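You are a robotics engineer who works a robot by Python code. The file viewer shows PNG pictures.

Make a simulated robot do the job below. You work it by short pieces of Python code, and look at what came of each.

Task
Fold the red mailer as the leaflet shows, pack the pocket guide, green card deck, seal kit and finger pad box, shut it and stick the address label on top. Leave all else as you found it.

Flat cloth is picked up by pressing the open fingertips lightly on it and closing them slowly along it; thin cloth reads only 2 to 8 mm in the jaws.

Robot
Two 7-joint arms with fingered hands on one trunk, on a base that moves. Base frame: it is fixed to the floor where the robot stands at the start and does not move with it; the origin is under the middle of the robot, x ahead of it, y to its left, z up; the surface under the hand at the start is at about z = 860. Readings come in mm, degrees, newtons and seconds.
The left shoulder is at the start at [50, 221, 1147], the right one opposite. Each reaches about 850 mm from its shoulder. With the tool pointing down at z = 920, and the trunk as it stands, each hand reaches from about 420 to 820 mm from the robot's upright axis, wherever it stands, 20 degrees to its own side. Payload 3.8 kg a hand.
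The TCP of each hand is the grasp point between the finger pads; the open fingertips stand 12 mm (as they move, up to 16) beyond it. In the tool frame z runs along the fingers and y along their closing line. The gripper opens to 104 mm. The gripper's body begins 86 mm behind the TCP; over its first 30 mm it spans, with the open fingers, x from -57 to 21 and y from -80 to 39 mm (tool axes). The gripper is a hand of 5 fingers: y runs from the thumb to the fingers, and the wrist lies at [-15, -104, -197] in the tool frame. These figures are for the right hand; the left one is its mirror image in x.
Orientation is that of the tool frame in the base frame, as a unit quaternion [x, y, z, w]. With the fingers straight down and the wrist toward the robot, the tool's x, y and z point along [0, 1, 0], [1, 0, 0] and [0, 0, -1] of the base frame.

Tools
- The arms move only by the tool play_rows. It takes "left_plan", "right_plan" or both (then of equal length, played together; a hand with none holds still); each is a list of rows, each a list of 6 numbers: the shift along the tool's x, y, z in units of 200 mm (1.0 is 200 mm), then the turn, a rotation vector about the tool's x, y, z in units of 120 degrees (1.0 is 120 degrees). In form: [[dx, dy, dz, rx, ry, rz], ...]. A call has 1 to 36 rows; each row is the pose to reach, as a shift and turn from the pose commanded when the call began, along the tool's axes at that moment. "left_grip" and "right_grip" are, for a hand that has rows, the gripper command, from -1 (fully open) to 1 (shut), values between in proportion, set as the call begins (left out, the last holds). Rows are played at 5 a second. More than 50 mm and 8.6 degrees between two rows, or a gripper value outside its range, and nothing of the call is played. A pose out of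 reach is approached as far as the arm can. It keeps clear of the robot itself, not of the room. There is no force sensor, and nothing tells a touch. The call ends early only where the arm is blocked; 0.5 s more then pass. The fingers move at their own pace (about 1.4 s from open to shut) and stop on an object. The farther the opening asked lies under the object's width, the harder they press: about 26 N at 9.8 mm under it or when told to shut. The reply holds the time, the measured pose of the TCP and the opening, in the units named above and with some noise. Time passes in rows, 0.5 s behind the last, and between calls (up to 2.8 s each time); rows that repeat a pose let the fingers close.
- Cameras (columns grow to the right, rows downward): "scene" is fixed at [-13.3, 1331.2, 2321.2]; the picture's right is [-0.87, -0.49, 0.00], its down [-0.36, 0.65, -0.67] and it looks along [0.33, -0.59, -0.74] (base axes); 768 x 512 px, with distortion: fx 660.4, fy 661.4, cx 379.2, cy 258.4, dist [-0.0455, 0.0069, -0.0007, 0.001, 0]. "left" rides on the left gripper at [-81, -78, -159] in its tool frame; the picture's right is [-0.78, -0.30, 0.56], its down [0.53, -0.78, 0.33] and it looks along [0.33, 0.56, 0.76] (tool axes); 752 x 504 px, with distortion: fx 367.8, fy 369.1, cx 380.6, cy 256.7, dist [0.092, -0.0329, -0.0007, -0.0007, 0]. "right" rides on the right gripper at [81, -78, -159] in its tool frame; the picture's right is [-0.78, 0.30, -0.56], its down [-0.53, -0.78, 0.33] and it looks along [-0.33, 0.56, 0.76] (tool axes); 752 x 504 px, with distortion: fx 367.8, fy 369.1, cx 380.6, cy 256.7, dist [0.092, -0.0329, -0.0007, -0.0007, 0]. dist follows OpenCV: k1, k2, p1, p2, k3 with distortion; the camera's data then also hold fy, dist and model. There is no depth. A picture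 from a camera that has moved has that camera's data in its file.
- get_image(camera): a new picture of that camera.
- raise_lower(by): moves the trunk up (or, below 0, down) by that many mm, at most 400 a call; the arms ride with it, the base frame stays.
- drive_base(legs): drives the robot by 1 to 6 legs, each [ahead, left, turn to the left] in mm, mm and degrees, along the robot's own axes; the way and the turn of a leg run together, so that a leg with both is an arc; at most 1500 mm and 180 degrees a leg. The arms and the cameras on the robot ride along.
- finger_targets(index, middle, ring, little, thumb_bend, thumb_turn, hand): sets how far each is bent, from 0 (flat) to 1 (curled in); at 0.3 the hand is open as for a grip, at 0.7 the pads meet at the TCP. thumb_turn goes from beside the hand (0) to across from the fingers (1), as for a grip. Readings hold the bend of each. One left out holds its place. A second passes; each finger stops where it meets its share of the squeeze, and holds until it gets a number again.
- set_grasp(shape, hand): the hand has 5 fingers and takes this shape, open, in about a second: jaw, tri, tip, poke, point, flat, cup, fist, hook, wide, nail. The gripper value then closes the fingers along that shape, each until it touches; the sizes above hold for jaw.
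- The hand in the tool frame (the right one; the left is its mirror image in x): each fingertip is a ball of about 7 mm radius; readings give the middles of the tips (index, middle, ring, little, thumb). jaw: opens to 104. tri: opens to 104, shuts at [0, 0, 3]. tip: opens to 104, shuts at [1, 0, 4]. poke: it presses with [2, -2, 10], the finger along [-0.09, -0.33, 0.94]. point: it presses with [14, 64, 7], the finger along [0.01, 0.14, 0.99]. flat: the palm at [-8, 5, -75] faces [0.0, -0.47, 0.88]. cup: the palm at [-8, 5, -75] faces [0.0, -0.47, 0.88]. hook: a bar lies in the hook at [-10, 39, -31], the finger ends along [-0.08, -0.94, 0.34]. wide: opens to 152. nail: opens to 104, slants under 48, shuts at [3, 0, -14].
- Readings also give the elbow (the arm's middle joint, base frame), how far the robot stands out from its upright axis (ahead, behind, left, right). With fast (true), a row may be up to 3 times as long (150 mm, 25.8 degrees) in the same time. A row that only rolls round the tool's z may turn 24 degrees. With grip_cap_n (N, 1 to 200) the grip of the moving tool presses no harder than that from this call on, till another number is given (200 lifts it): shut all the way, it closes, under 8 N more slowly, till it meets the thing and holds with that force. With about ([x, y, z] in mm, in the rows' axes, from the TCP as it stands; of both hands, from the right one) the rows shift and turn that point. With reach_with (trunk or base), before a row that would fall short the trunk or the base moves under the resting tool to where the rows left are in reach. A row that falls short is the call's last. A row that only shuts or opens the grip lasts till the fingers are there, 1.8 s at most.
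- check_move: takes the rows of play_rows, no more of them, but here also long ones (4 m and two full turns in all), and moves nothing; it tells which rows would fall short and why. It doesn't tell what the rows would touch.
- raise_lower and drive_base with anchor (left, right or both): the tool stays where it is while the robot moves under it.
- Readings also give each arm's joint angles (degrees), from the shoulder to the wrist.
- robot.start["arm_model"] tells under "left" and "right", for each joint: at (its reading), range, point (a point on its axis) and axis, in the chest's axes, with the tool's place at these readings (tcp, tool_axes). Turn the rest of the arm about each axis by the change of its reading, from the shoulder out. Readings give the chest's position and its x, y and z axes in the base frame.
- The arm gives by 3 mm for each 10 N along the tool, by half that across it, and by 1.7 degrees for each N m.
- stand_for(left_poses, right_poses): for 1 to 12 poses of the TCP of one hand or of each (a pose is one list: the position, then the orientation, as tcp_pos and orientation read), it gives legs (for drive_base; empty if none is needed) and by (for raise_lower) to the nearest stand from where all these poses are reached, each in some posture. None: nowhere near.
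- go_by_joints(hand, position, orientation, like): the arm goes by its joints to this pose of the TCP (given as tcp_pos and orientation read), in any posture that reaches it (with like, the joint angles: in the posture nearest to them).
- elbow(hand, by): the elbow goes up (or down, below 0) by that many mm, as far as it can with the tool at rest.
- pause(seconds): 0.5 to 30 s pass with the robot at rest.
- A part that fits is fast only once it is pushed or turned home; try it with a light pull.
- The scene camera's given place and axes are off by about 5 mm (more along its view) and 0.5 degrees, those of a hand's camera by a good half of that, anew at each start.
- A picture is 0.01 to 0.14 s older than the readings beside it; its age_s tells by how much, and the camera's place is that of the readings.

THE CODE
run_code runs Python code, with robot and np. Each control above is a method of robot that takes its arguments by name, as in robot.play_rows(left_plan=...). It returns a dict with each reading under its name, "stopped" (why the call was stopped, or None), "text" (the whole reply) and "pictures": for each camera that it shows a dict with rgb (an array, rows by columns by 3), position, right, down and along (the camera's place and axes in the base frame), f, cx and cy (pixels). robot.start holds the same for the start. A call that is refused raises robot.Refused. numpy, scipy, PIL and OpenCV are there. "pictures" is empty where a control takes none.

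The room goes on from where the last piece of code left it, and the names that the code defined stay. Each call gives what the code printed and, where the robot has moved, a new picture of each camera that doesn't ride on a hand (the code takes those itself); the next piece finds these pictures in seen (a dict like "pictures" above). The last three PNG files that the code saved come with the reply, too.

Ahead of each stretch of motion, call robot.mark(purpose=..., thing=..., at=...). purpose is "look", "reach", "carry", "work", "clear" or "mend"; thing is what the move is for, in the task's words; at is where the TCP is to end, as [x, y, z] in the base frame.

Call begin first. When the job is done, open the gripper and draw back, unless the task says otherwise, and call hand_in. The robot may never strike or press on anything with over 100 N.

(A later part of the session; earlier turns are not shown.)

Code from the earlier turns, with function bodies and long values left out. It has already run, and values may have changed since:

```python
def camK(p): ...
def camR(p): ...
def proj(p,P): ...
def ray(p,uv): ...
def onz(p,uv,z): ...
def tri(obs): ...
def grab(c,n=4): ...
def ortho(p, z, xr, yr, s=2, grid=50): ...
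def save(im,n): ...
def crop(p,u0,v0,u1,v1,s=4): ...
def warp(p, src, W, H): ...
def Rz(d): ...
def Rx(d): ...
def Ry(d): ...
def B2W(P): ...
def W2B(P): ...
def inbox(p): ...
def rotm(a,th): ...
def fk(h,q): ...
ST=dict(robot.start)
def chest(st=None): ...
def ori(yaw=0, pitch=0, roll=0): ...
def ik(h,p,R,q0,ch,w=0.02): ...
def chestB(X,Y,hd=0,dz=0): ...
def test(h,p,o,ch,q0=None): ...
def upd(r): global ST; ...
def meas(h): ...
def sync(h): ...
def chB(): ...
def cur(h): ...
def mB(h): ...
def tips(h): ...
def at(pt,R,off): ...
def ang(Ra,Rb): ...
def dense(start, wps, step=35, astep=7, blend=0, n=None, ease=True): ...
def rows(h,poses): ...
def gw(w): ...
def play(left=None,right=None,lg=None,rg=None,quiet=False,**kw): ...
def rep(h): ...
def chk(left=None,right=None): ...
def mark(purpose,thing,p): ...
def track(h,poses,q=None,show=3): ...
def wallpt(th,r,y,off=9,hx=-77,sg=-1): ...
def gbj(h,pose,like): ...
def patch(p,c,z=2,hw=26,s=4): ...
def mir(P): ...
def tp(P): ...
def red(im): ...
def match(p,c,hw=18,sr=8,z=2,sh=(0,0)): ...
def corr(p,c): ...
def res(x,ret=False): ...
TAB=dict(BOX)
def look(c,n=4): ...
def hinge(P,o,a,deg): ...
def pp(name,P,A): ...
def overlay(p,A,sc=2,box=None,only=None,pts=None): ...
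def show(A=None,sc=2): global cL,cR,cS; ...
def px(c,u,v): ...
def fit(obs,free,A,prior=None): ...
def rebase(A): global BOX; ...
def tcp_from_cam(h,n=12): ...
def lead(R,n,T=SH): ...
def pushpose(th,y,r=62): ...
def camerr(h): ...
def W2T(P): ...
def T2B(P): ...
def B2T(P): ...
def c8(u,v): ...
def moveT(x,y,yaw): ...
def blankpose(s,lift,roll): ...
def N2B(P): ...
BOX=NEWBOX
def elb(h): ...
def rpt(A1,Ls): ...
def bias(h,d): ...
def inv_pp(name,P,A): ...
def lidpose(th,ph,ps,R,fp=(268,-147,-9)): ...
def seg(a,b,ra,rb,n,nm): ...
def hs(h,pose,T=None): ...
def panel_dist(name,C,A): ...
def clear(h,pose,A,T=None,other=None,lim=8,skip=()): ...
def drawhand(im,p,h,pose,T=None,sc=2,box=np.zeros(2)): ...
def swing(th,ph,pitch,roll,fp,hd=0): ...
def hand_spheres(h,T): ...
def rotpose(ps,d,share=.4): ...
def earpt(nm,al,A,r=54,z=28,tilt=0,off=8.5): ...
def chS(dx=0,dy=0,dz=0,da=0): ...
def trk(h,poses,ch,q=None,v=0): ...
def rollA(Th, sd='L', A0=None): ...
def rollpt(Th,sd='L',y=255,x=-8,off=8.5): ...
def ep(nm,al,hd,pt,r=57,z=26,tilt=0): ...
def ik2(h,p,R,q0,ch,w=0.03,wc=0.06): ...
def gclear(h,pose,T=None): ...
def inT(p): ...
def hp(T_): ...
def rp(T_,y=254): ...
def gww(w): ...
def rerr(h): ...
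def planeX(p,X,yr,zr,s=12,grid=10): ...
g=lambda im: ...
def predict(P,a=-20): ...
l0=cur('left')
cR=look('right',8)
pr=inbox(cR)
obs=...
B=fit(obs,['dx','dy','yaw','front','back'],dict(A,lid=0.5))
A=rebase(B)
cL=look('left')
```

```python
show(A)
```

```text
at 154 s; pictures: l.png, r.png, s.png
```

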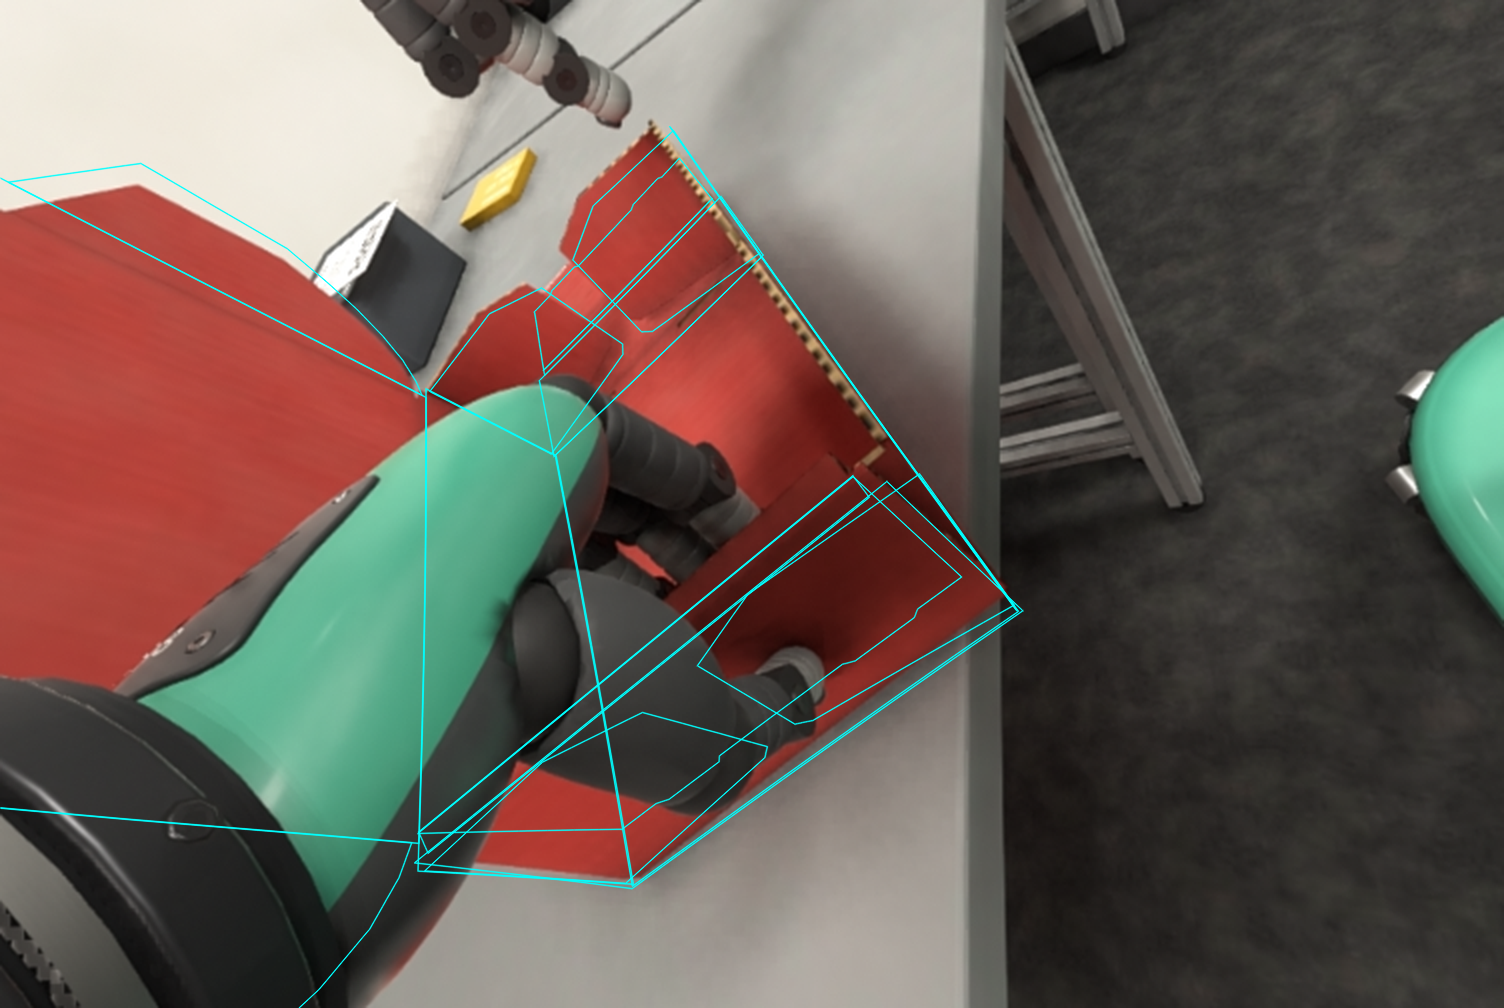

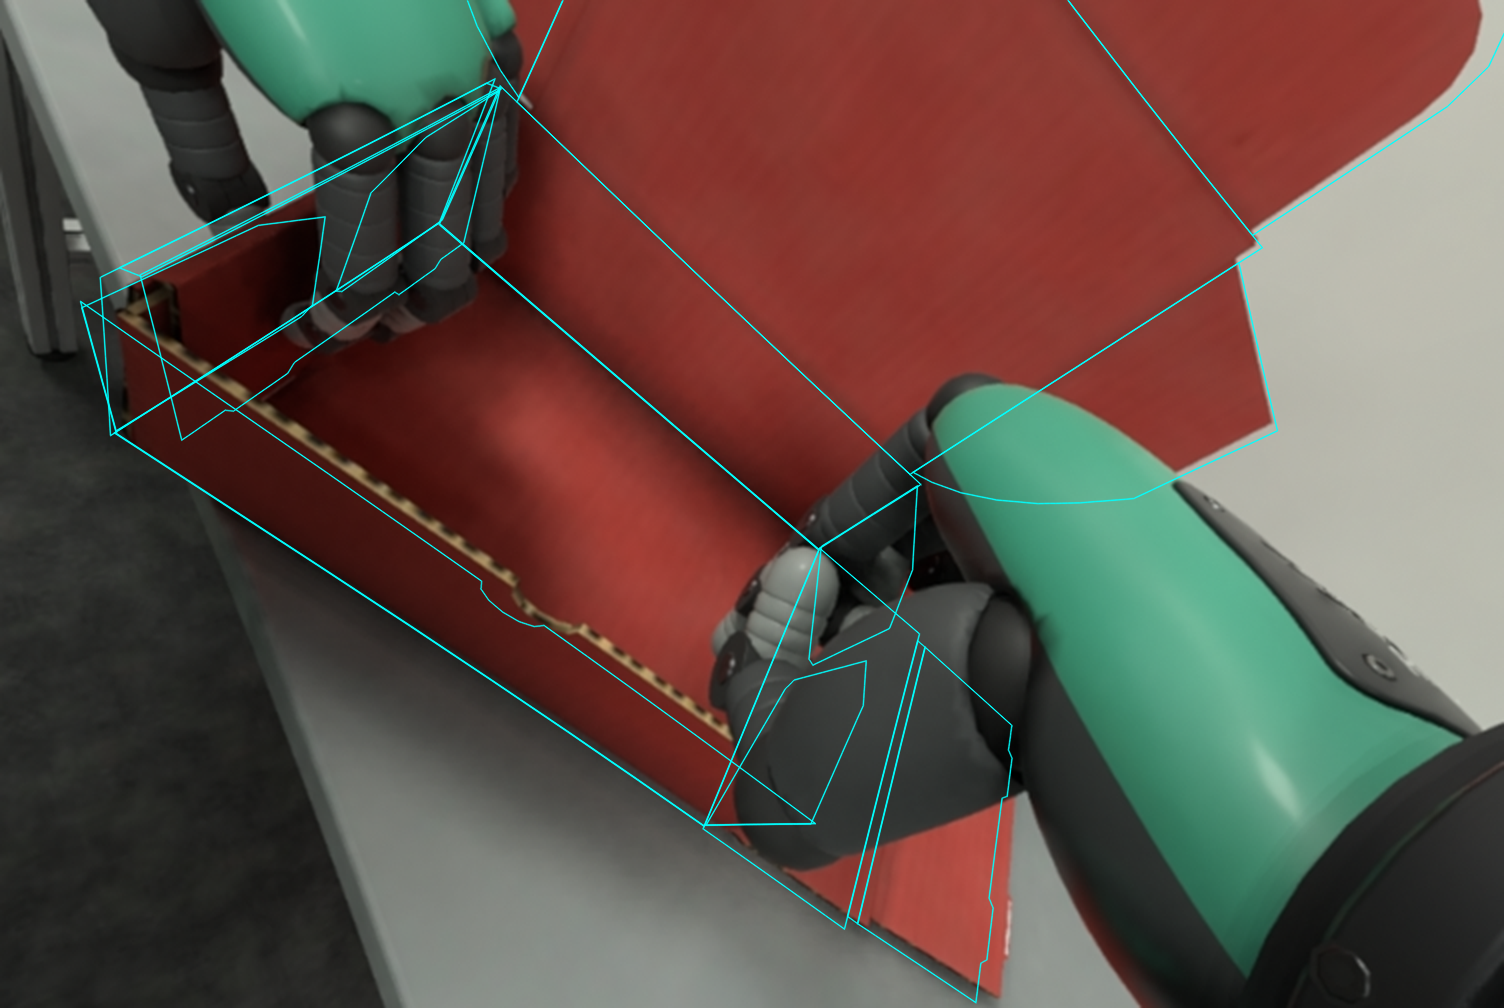

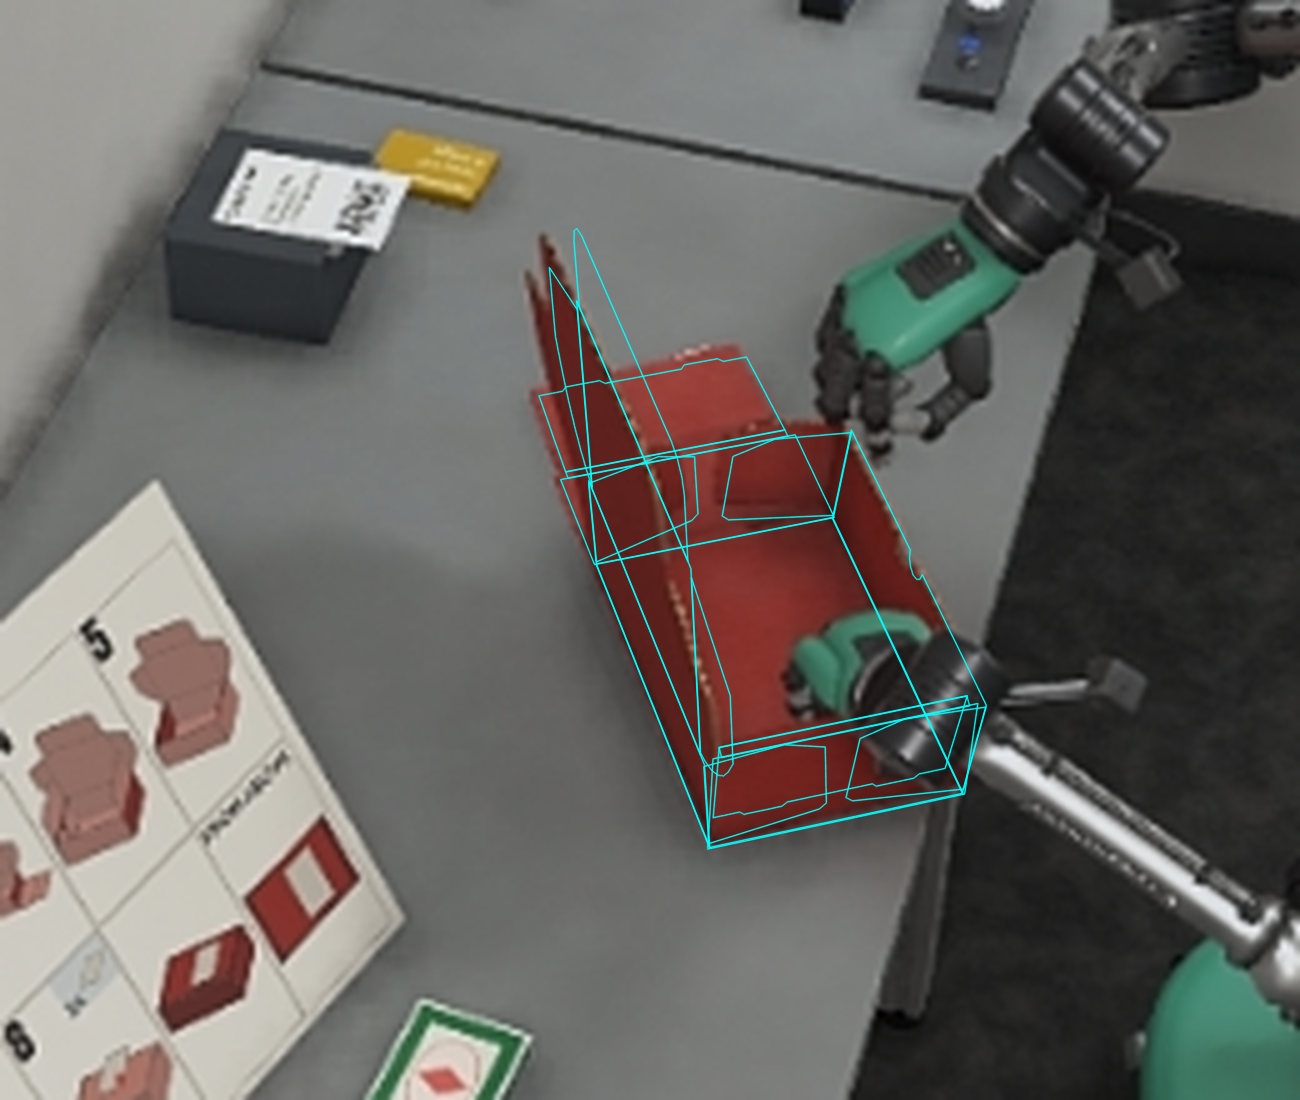

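```python
rep('left');print(ST['left_fingertips'],ST['left_bend'],ST['left_shape'])
obs=[('r','front',(-152,-16),(584,627)),('r','front',(-152,16),(515,577)),('r','front',(-152,118),(120,314)),('l','front',(-152,118),(884,440)),('l','front',(-152,-118),(651,122)),('l','base',(-77.5,122),(1005,590)),('l','base',(77.5,122),(628,878)),('s','innerR',(71,-276.5),(530,391)),('s','innerR',(-71,-276.5),(739,346)),('s','base',(77.5,122),(704,846)),('s','dustR',(273,-176.5),(527,272)),('l','dustR',(273,-176.5),(137,184)),('r','dustR',(273,-176.5),(1273,422)),('r','base',(-77.5,120),(131,427)),('r','innerR',(-71,-276.5),(998,996))]
B=fit(obs,['dx','dy','yaw','front','back','tx','ty','dz','sideR'],A)
save(g(g(crop(cR,30,100,210,240,8))),'c')
```

```text
left t 153.8 tcp [-25.9 112.3  48.9] err [-0.8 -0.   0.9] aerr 0.2 w 17.8 q [ 43.  47. -27. 100.  92. -81. -48.]
   tips [[-34.1, 98.0, 48.0], [-16.3, 99.1, 48.1], [-0.6, 98.9, 50.0], [15.5, 94.7, 62.9], [-25.3, 122.3, 46.7]]
[[-6.4, 14.8, 3.0], [11.1, 11.7, 2.4], [26.7, 10.3, 0.3], [43.2, 14.4, -12.2], [-0.6, -10.3, 0.8]] [0.66, 0.67, 0.67, 0.67, 0.64, 1.0] wide
{'dx': 1.4, 'dy': -6.1, 'yaw': 0.9, 'front': 84.1, 'back': 84.4, 'tx': 0.5, 'ty': 1.6, 'dz': 1.8, 'sideR': 1.5} res [ 4.8  6.4 -7.4 -1.5 -0.1 -1.8 -0.6 -0.6  0.7  0.4 -0.2  1.5  1.3  1.2 -0.4 -0.1 -0.9 -0.2  1.  -0.4 -0.5 -0.8 -0.6  0.7  1.1  1.   0.5  5.5 -0.1  0. ]
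at 154 s; pictures: c.png
```

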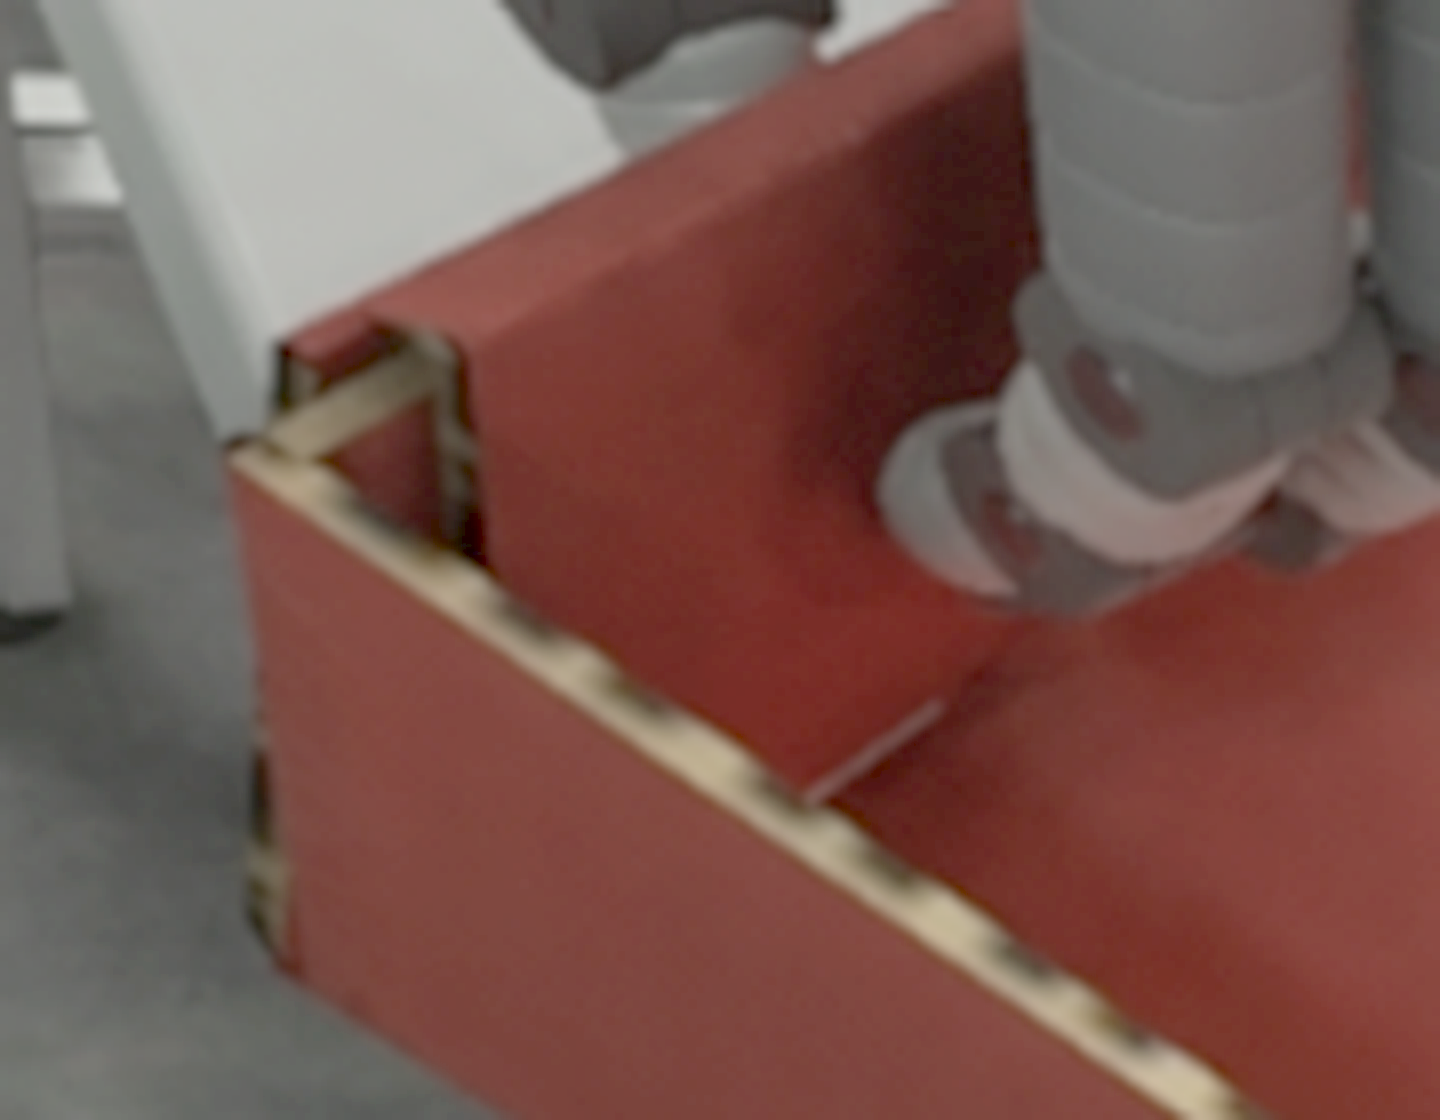

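```python
A=rebase(B)
PK=np.array([2,1,4.])
l0=cur('left');l1=(l0[0]-[0,0,2.5],l0[1])
A0=dict(A,tx=0,ty=0,dz=0,sideR=0)
eb=pp('earBR',(147.3,-161),A0);print(eb)
bias('right',[-1.5,1.3,.8])
Rk=ori(5,19);up=at(eb+[0,0,30],Rk,PK)
Rp=dense(cur('right'),[up],step=30,astep=7)
print([clear('right',a,A) for a in Rp])
mark('reach','right back ear of the mailer',at(eb+[0,0,8],Rk,PK)[0])
r=play([l1],Rp,lg=1);print(ST['right_fingertips']);show(dict(A,stripL=65,innerL=115))
```

```text
BOX {'o': array([540.32,  88.5 , 860.  ]), 'a': np.float64(46.05052919284681)}
[  42.35 -126.67   74.25]
[{}, {}, {}, {}, {}, {}, {}]
left t 155.9 tcp [-24.9 117.7  47.3] err [-0.2 -1.1  1.8] aerr 0.1 w 10.6 q [ 43.  47. -27. 100.  92. -80. -49.]
   tips [[-34.7, 105.2, 46.3], [-15.9, 105.8, 46.1], [0.6, 105.2, 48.1], [17.1, 103.9, 61.0], [-24.9, 123.6, 45.8]]
right t 155.9 tcp [  41.6 -131.4  106. ] err [ 1.4 -2.5 -1.7] aerr 0.3 w 0.0 q [ 67.  33. -55.  98.  37. -60.  33.]
   tips [[43.8, -129.3, 102.9], [24.1, -141.8, 149.2], [19.7, -158.2, 156.7], [16.3, -170.8, 162.6], [25.2, -126.5, 143.8]]
[[1.9, 1.2, 3.7], [-8.9, -3.6, -46.8], [-24.8, -6.7, -55.8], [-37.1, -9.0, -62.8], [6.3, -3.0, -40.9]]
at 156 s; pictures: scene, l.png, r.png, s.png
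```

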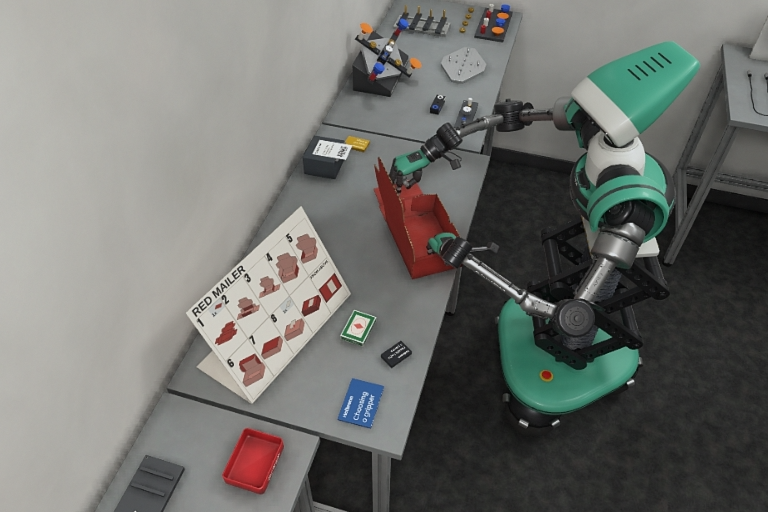

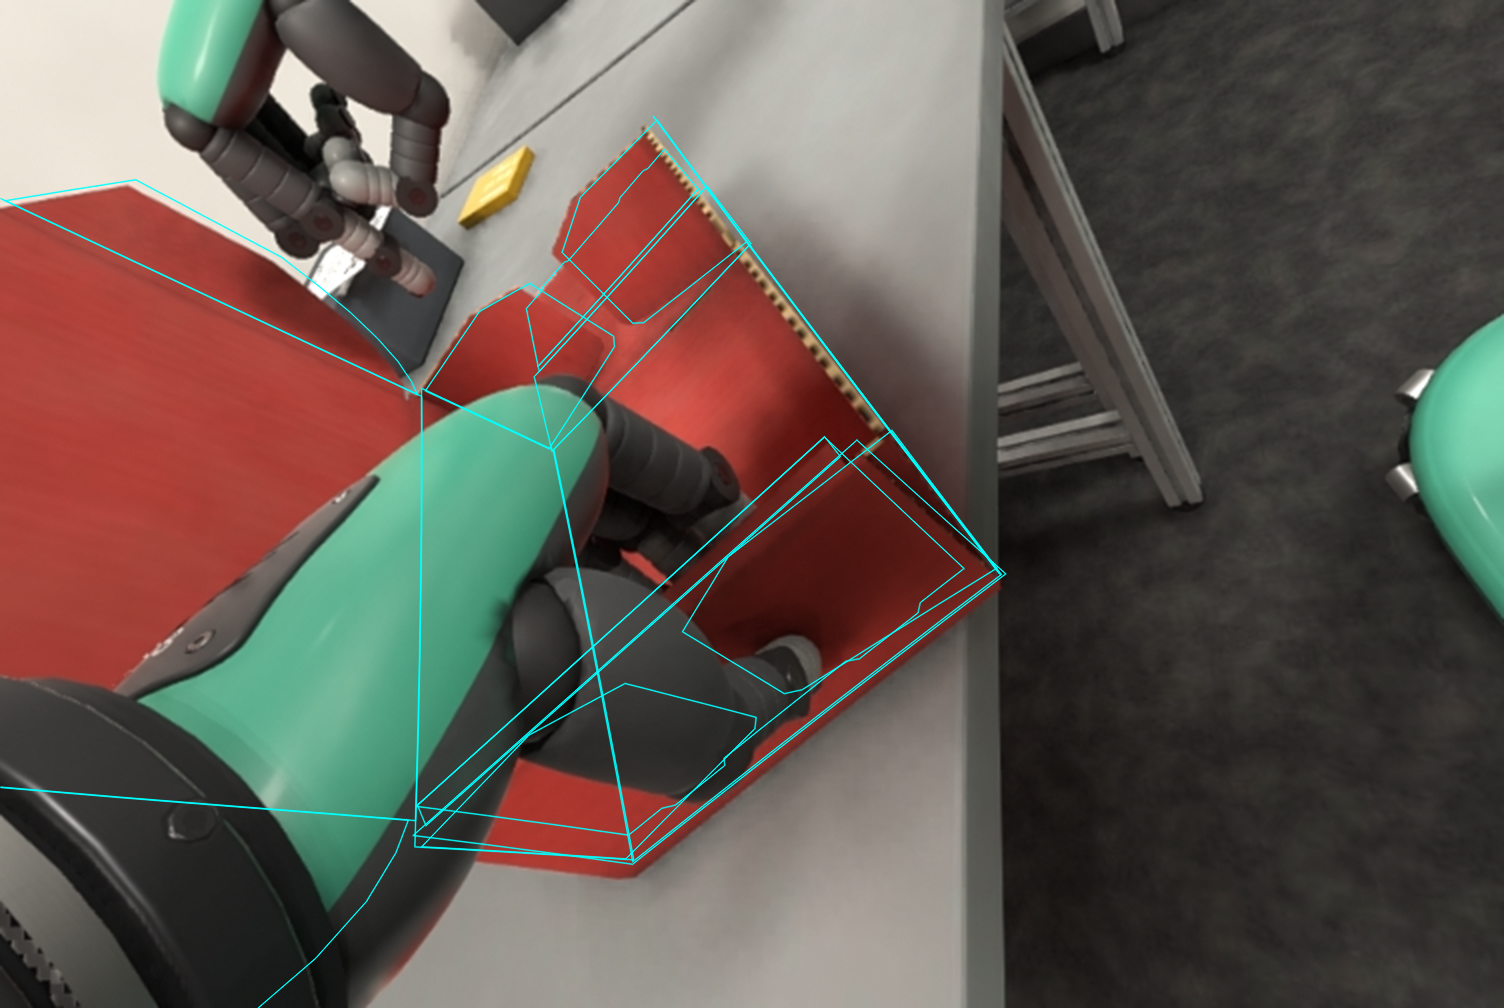

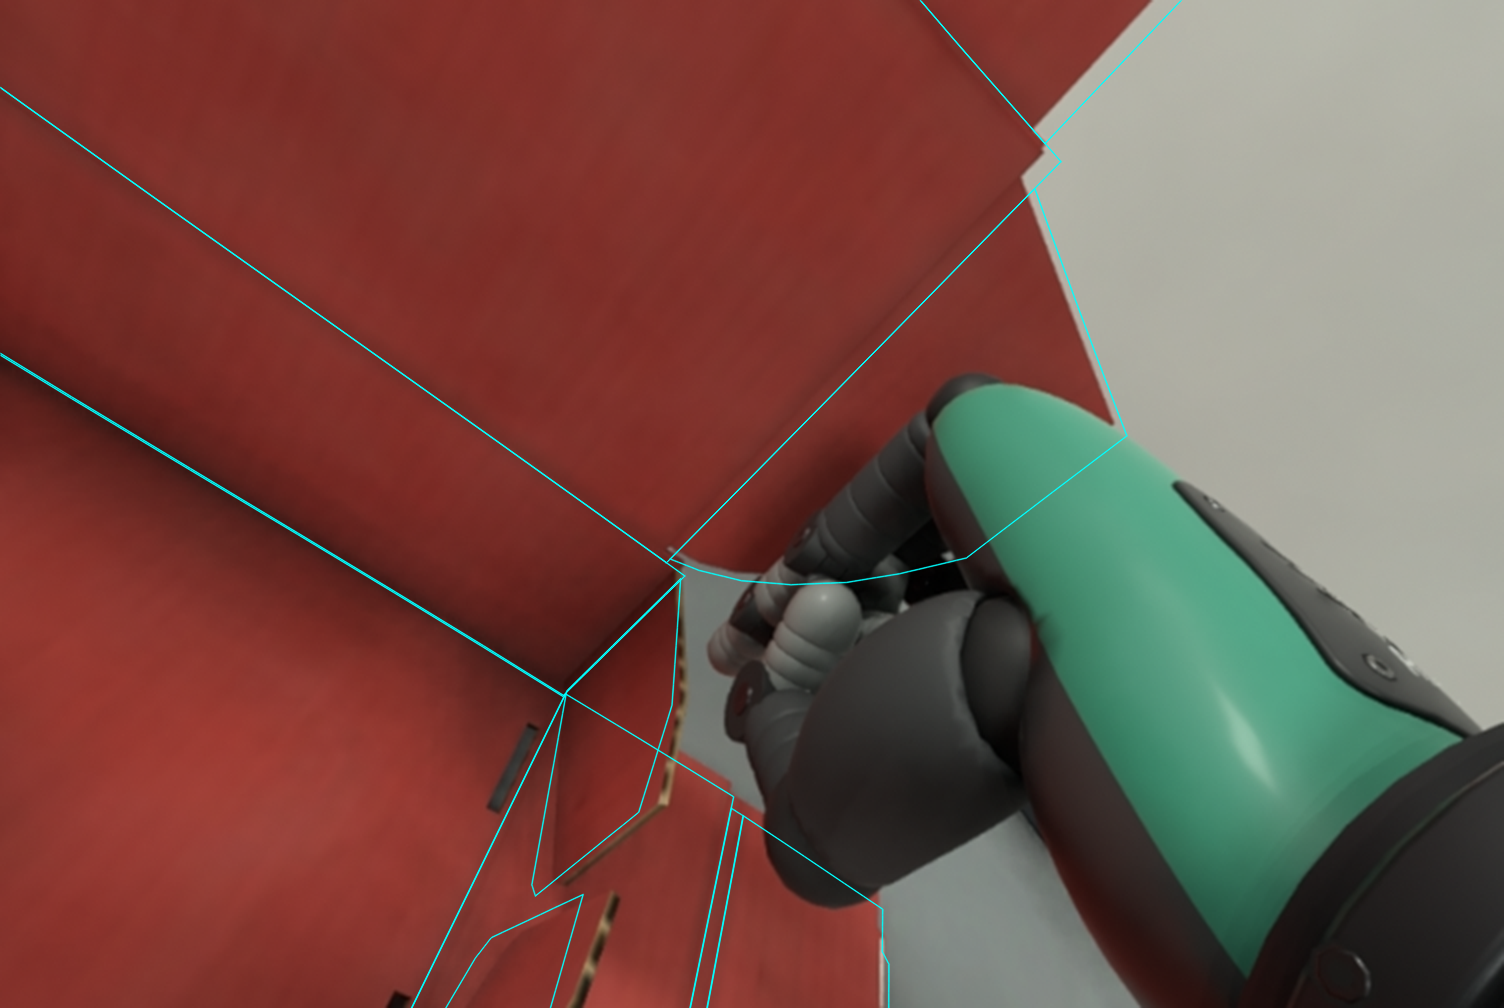

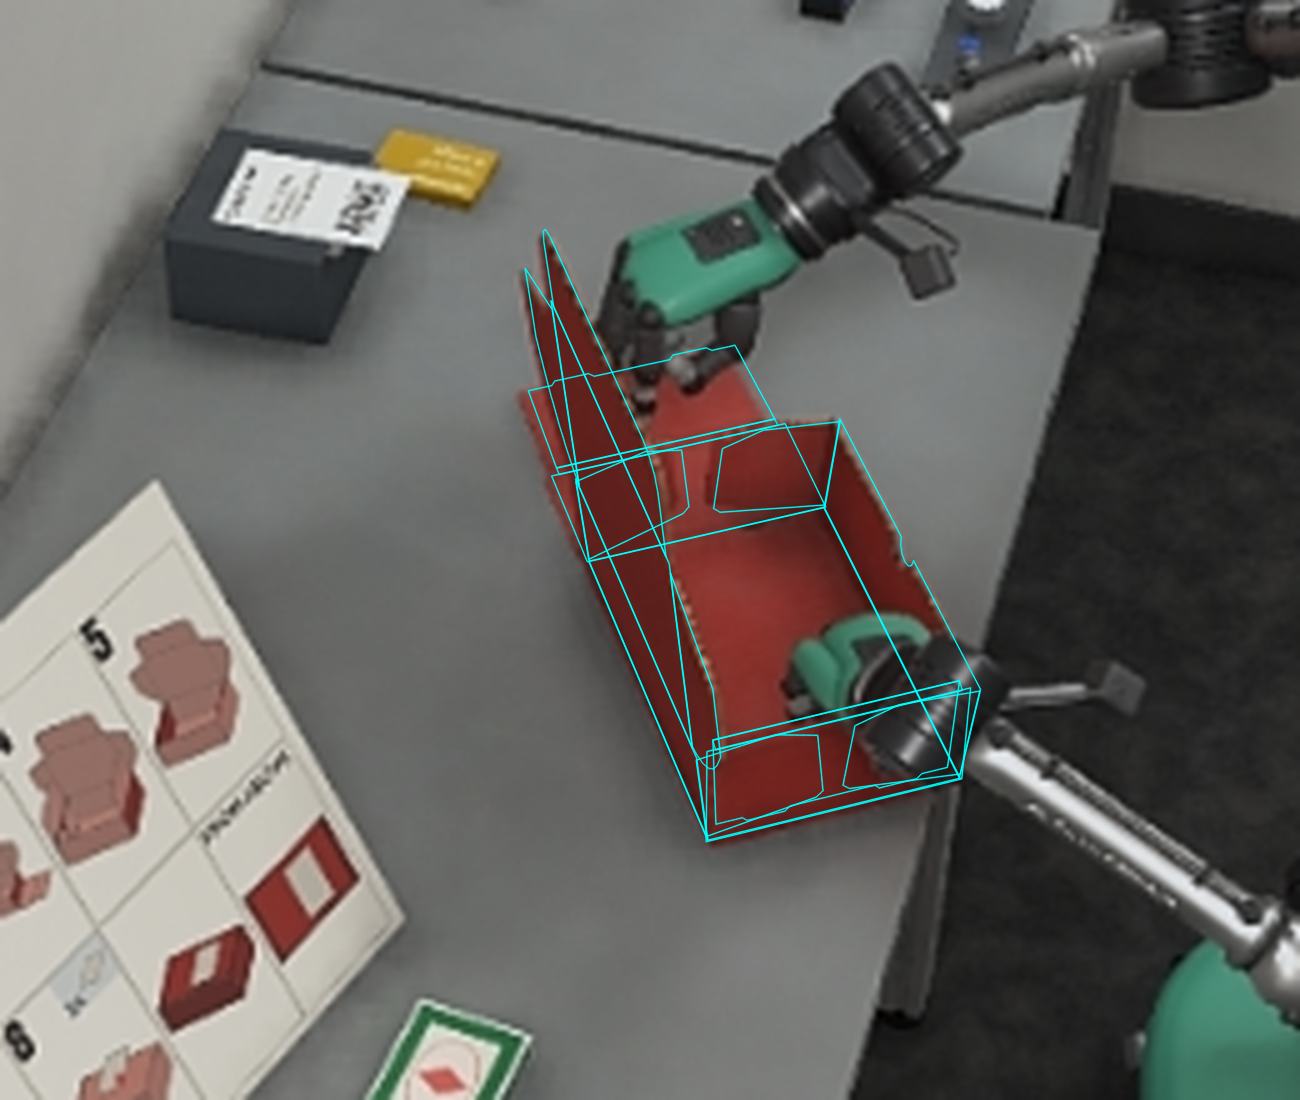

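```python
obs=[('r','base',(40.5,-115),(513,767)),('r','earBR',(134,-190),(664,802)),('r','earBR',(147,-166),(682,695)),('r','earFR',(-134,-190),(615,894)),('l','earBR',(134,-190),(520,284)),('l','earBR',(147,-166),(468,314)),('l','earFR',(-134,-190),(553,250)),('l','earFR',(-147,-166),(571,201)),('l','front',(-152,118),(882,429)),('l','front',(-152,-118),(644,128)),('l','base',(-77.5,122),(1001,585)),('l','base',(77.5,122),(633,879)),('s','innerR',(71,-276.5),(518,398)),('s','base',(77.5,122),(708,847)),('l','dustR',(273,-176.5),(129,184)),('r','dustR',(296,-110.5),(1022,177))]
B=fit(obs,['dx','dy','yaw','front','back','tx','ty','dz','earBR','earFR'],A);A=rebase(B)
eb=pp('earBR',(147.3,-161),A);ef=pp('earFR',(-147.3,-161),A);print(eb,ef);rep('right');print(camerr('right'))
pr=inbox(cR);print(proj(pr,tips('right')[0])*2)
```

```text
{'dx': 3.0, 'dy': 0.7, 'yaw': 0.9, 'front': 84.1, 'back': 85.3, 'tx': 0.4, 'ty': 1.8, 'dz': 1.7, 'earBR': 71.7, 'earFR': 76.9} res [ 0.5 -1.1 -0.4 -0.5  1.7  0.9 -0.1 -0.   0.4  2.2  2.3  1.   0.9  0.2  0.3 -0.7 -0.4  0.7 -0.  -2.1  1.3 -0.3  0.6  0.3  0.  -0.8  0.   0.1 -0.2  1.4  2.
 -0.2]
BOX {'o': array([541.86,  91.16, 860.  ]), 'a': np.float64(46.9050760660033)}
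[  44.78 -131.7    73.06] [ -40.59 -127.95   76.62]
right t 155.9 tcp [  36.7 -132.7  106. ] err [ 1.3 -2.5 -1.7] aerr 0.3 w 0.0 q [ 67.  33. -55.  98.  37. -60.  33.]
   tips [[38.9, -130.6, 102.9], [19.0, -142.9, 149.2], [14.3, -159.2, 156.7], [10.8, -171.8, 162.6], [20.3, -127.5, 143.8]]
[ 2.5 -2.8 -0.9]
[740.32 645.27]
at 156 s; pictures: none, as the robot has not moved
```

```python
bias('right',[1.8,-2.6,-1.3])
def pk(x,y,z,R=None): return at([x,y,z],Rk if R is None else R,PK)
P1=[pk(43,-131.7,96),pk(45,-131.7,86),pk(44.5,-131.7,80.5),pk(41.5,-131.7,76.5),pk(38.5,-131.7,73.5),pk(36,-131.7,71.5),pk(36,-131.7,71.5)]
mark('work','right back ear of the mailer',P1[-1][0])
r=play(right=P1);print(rerr('right'));rep('left')
cL=look('left');cR=look('right');save(overlay(cL,dict(A,tx=0,ty=0,dz=0,back=91),2),'l');save(overlay(cR,dict(A,tx=0,ty=0,dz=0,back=91),2),'r')
```

```text
right t 157.7 tcp [  33.  -130.4   83. ] err [-0.9  3.5  8. ] aerr 0.9 w 0.0 q [ 63.  34. -55.  99.  35. -56.  33.]
   tips [[39.8, -128.9, 80.5], [14.6, -140.7, 125.8], [10.0, -157.1, 133.3], [6.6, -169.7, 139.2], [15.8, -125.4, 120.4]]
(array([-0.9,  3.5,  8. ]), array([-0.2, -0.8,  0. ]))
left t 157.7 tcp [-26.8 117.2  47.3] err [-0.8 -1.3  1.8] aerr 0.1 w 10.6 q [ 43.  46. -27. 100.  92. -80. -49.]
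   tips [[-36.7, 104.9, 46.3], [-17.9, 105.2, 46.2], [-0.1, 104.7, 47.6], [15.1, 102.8, 61.0], [-26.7, 123.1, 45.8]]
at 158 s; pictures: scene, l.png, r.png
```

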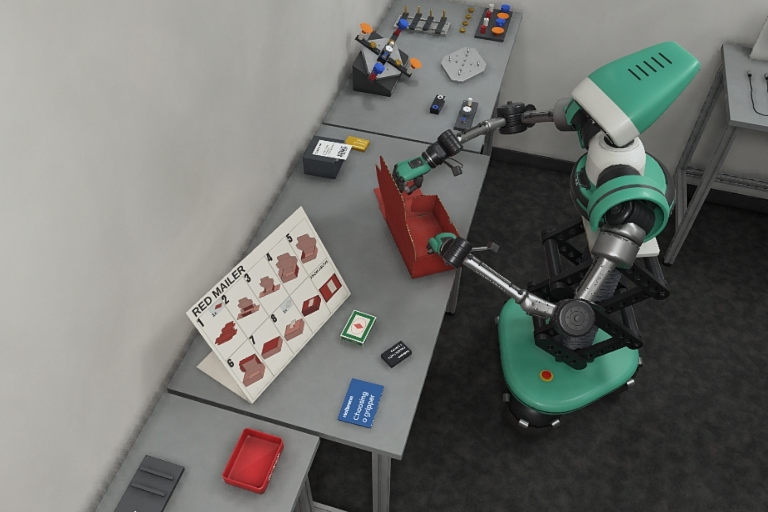

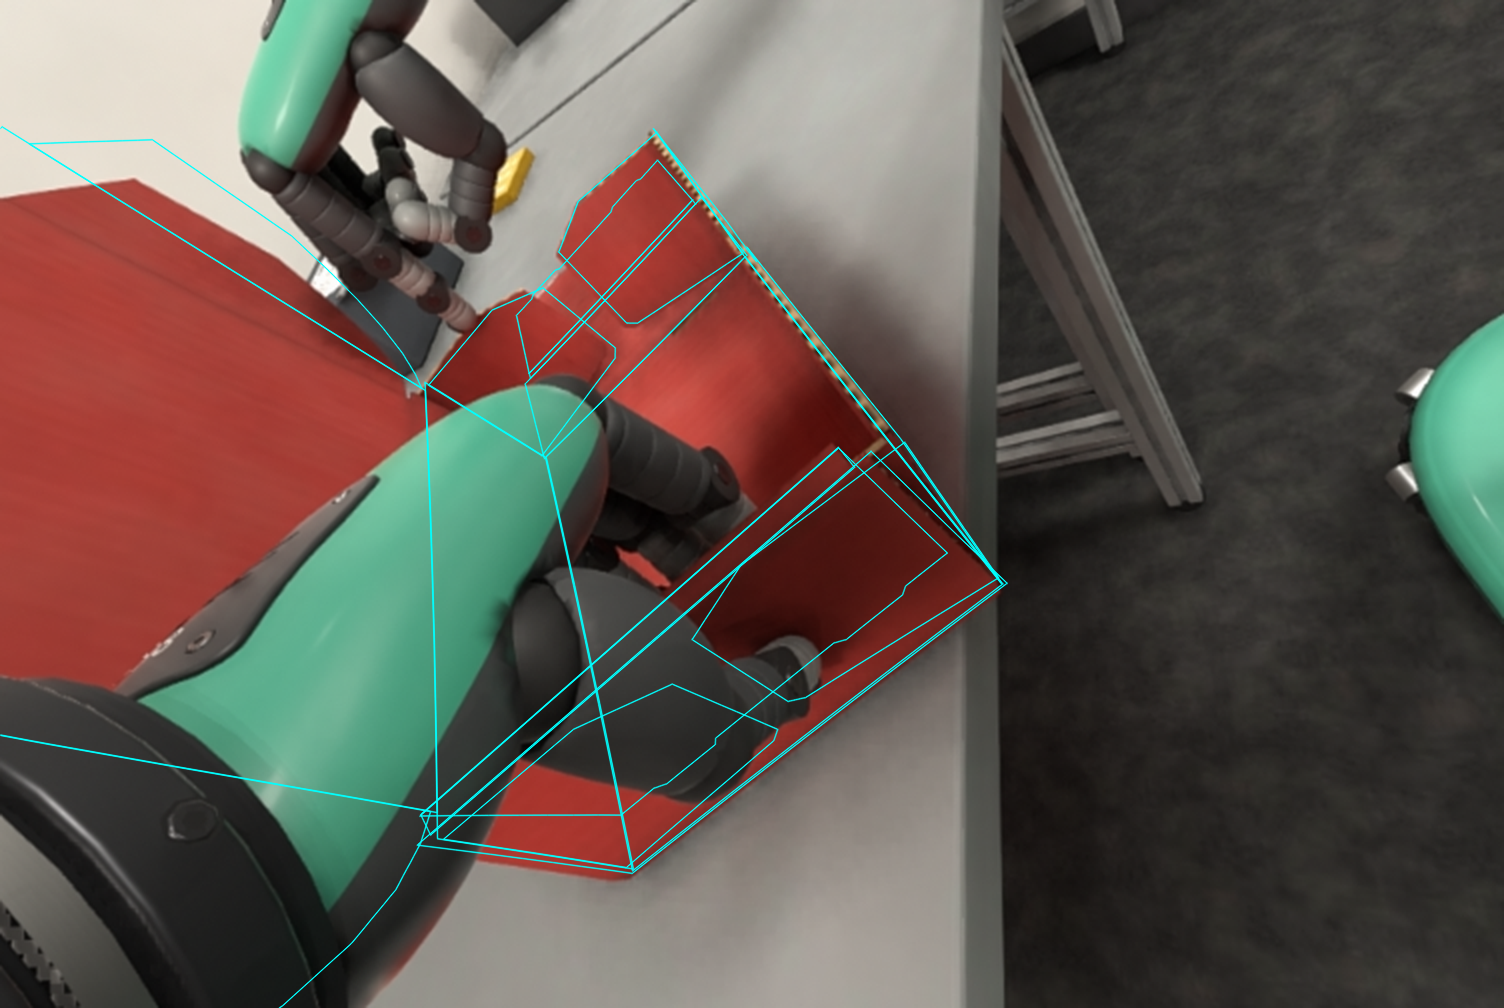

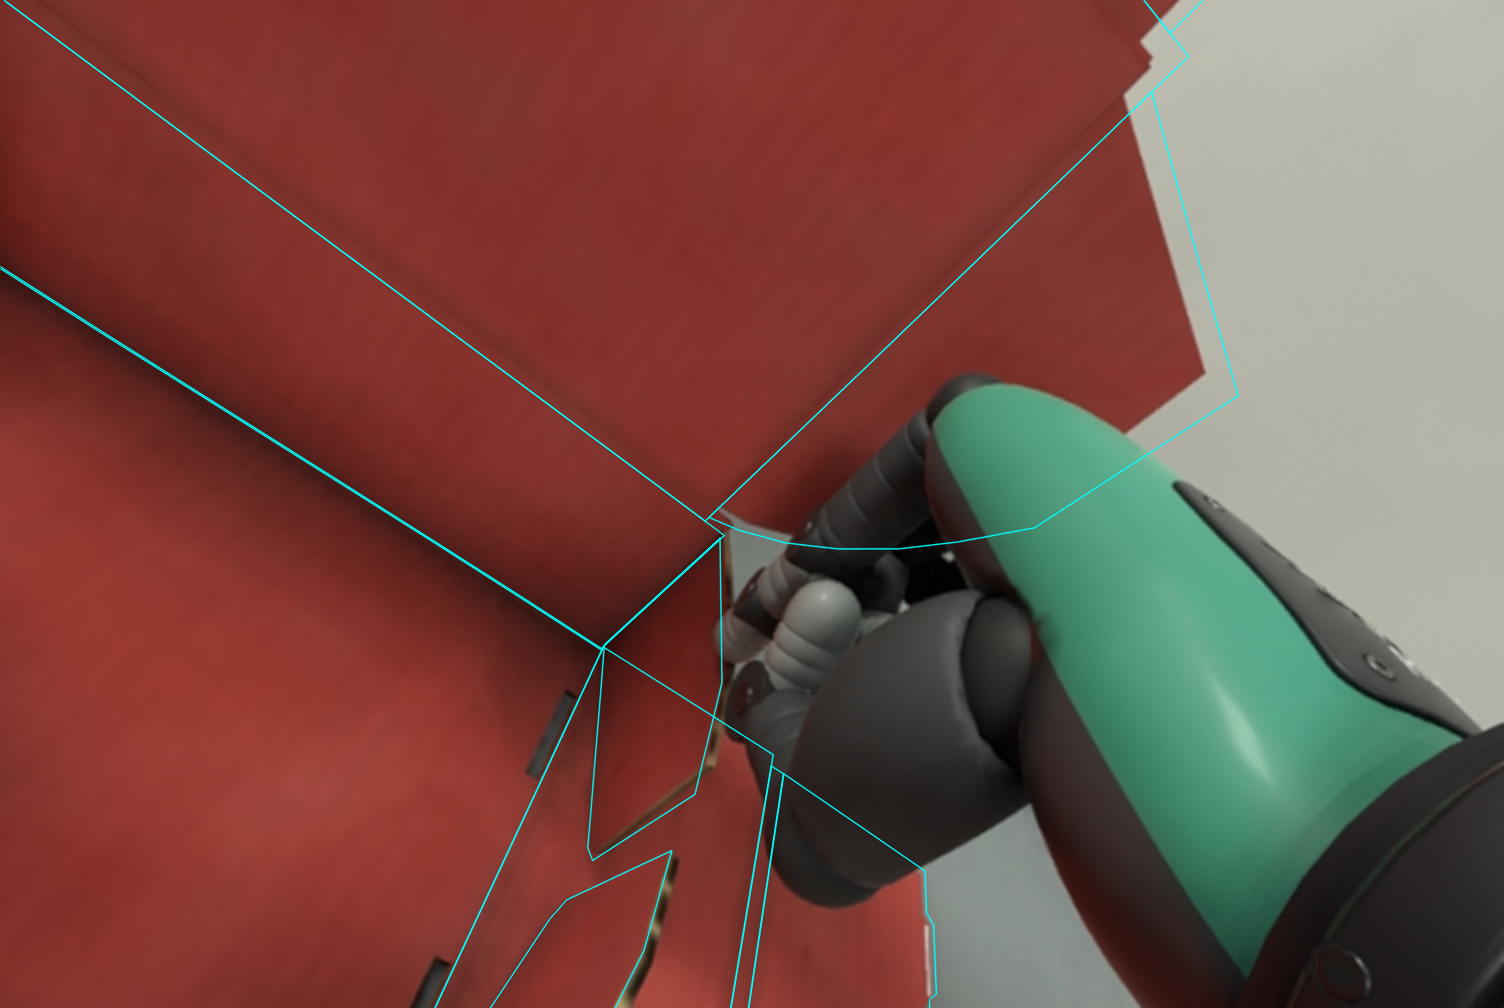

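```python
r0=cur('right');bias('right',[-.5,1.5,0])
Rq=ori(-8,7);up=at([55,-130,122],Rq,[-11,84,-13])
Rp=dense(cur('right'),[(r0[0]+[-2,0,22],r0[1]),up],step=28,astep=7,blend=.5)
print([clear('right',a,A) for a in Rp])
mark('mend','front and back walls of the mailer',up[0]-[0,0,36])
r=play(right=Rp)
r=upd(robot.set_grasp(shape='wide',hand='right'))
r=upd(robot.finger_targets(index=.57,middle=.57,ring=.57,little=.57,hand='left'));rep('left');rep('right');print(ST['left_fingertips'])
A=dict(A,tx=0,ty=0,dz=0,sideR=0,sideL=88,stripL=55,innerL=100);show(A)
```

```text
[{'indexT>earBR+': 2}, {}, {}, {}, {}]
right t 159.2 tcp [ -28.4 -108.    98.6] err [-4.  -0.3 -0.3] aerr 0.1 w 0.0 q [ 68.  31. -56. 108.  34. -84.  48.]
   tips [[-28.6, -105.2, 96.0], [-38.9, -115.5, 144.6], [-45.3, -130.6, 153.2], [-50.1, -142.3, 159.9], [-35.5, -100.6, 138.8]]
left t 161.4 tcp [-26.7 117.5  47.3] err [-0.8 -1.   1.8] aerr 0.2 w 22.4 q [ 43.  47. -27. 100.  92. -80. -48.]
   tips [[-39.3, 90.8, 48.3], [-20.0, 89.4, 48.1], [-4.0, 88.7, 51.9], [11.9, 85.6, 63.2], [-26.9, 125.1, 43.4]]
right t 161.4 tcp [ -28.4 -108.    98.6] err [-4.  -0.3 -0.3] aerr 0.1 w 152.1 q [ 68.  31. -56. 108.  34. -84.  48.]
   tips [[50.6, -113.6, 121.7], [50.1, -130.2, 121.5], [47.0, -146.5, 125.9], [37.9, -163.0, 145.8], [-111.4, -97.0, 103.0]]
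[[-8.5, 28.1, 3.0], [10.8, 26.6, 3.0], [26.8, 25.5, -1.0], [42.9, 27.8, -12.1], [-1.3, -8.0, 2.8]]
at 161 s; pictures: scene, l.png, r.png, s.png
```

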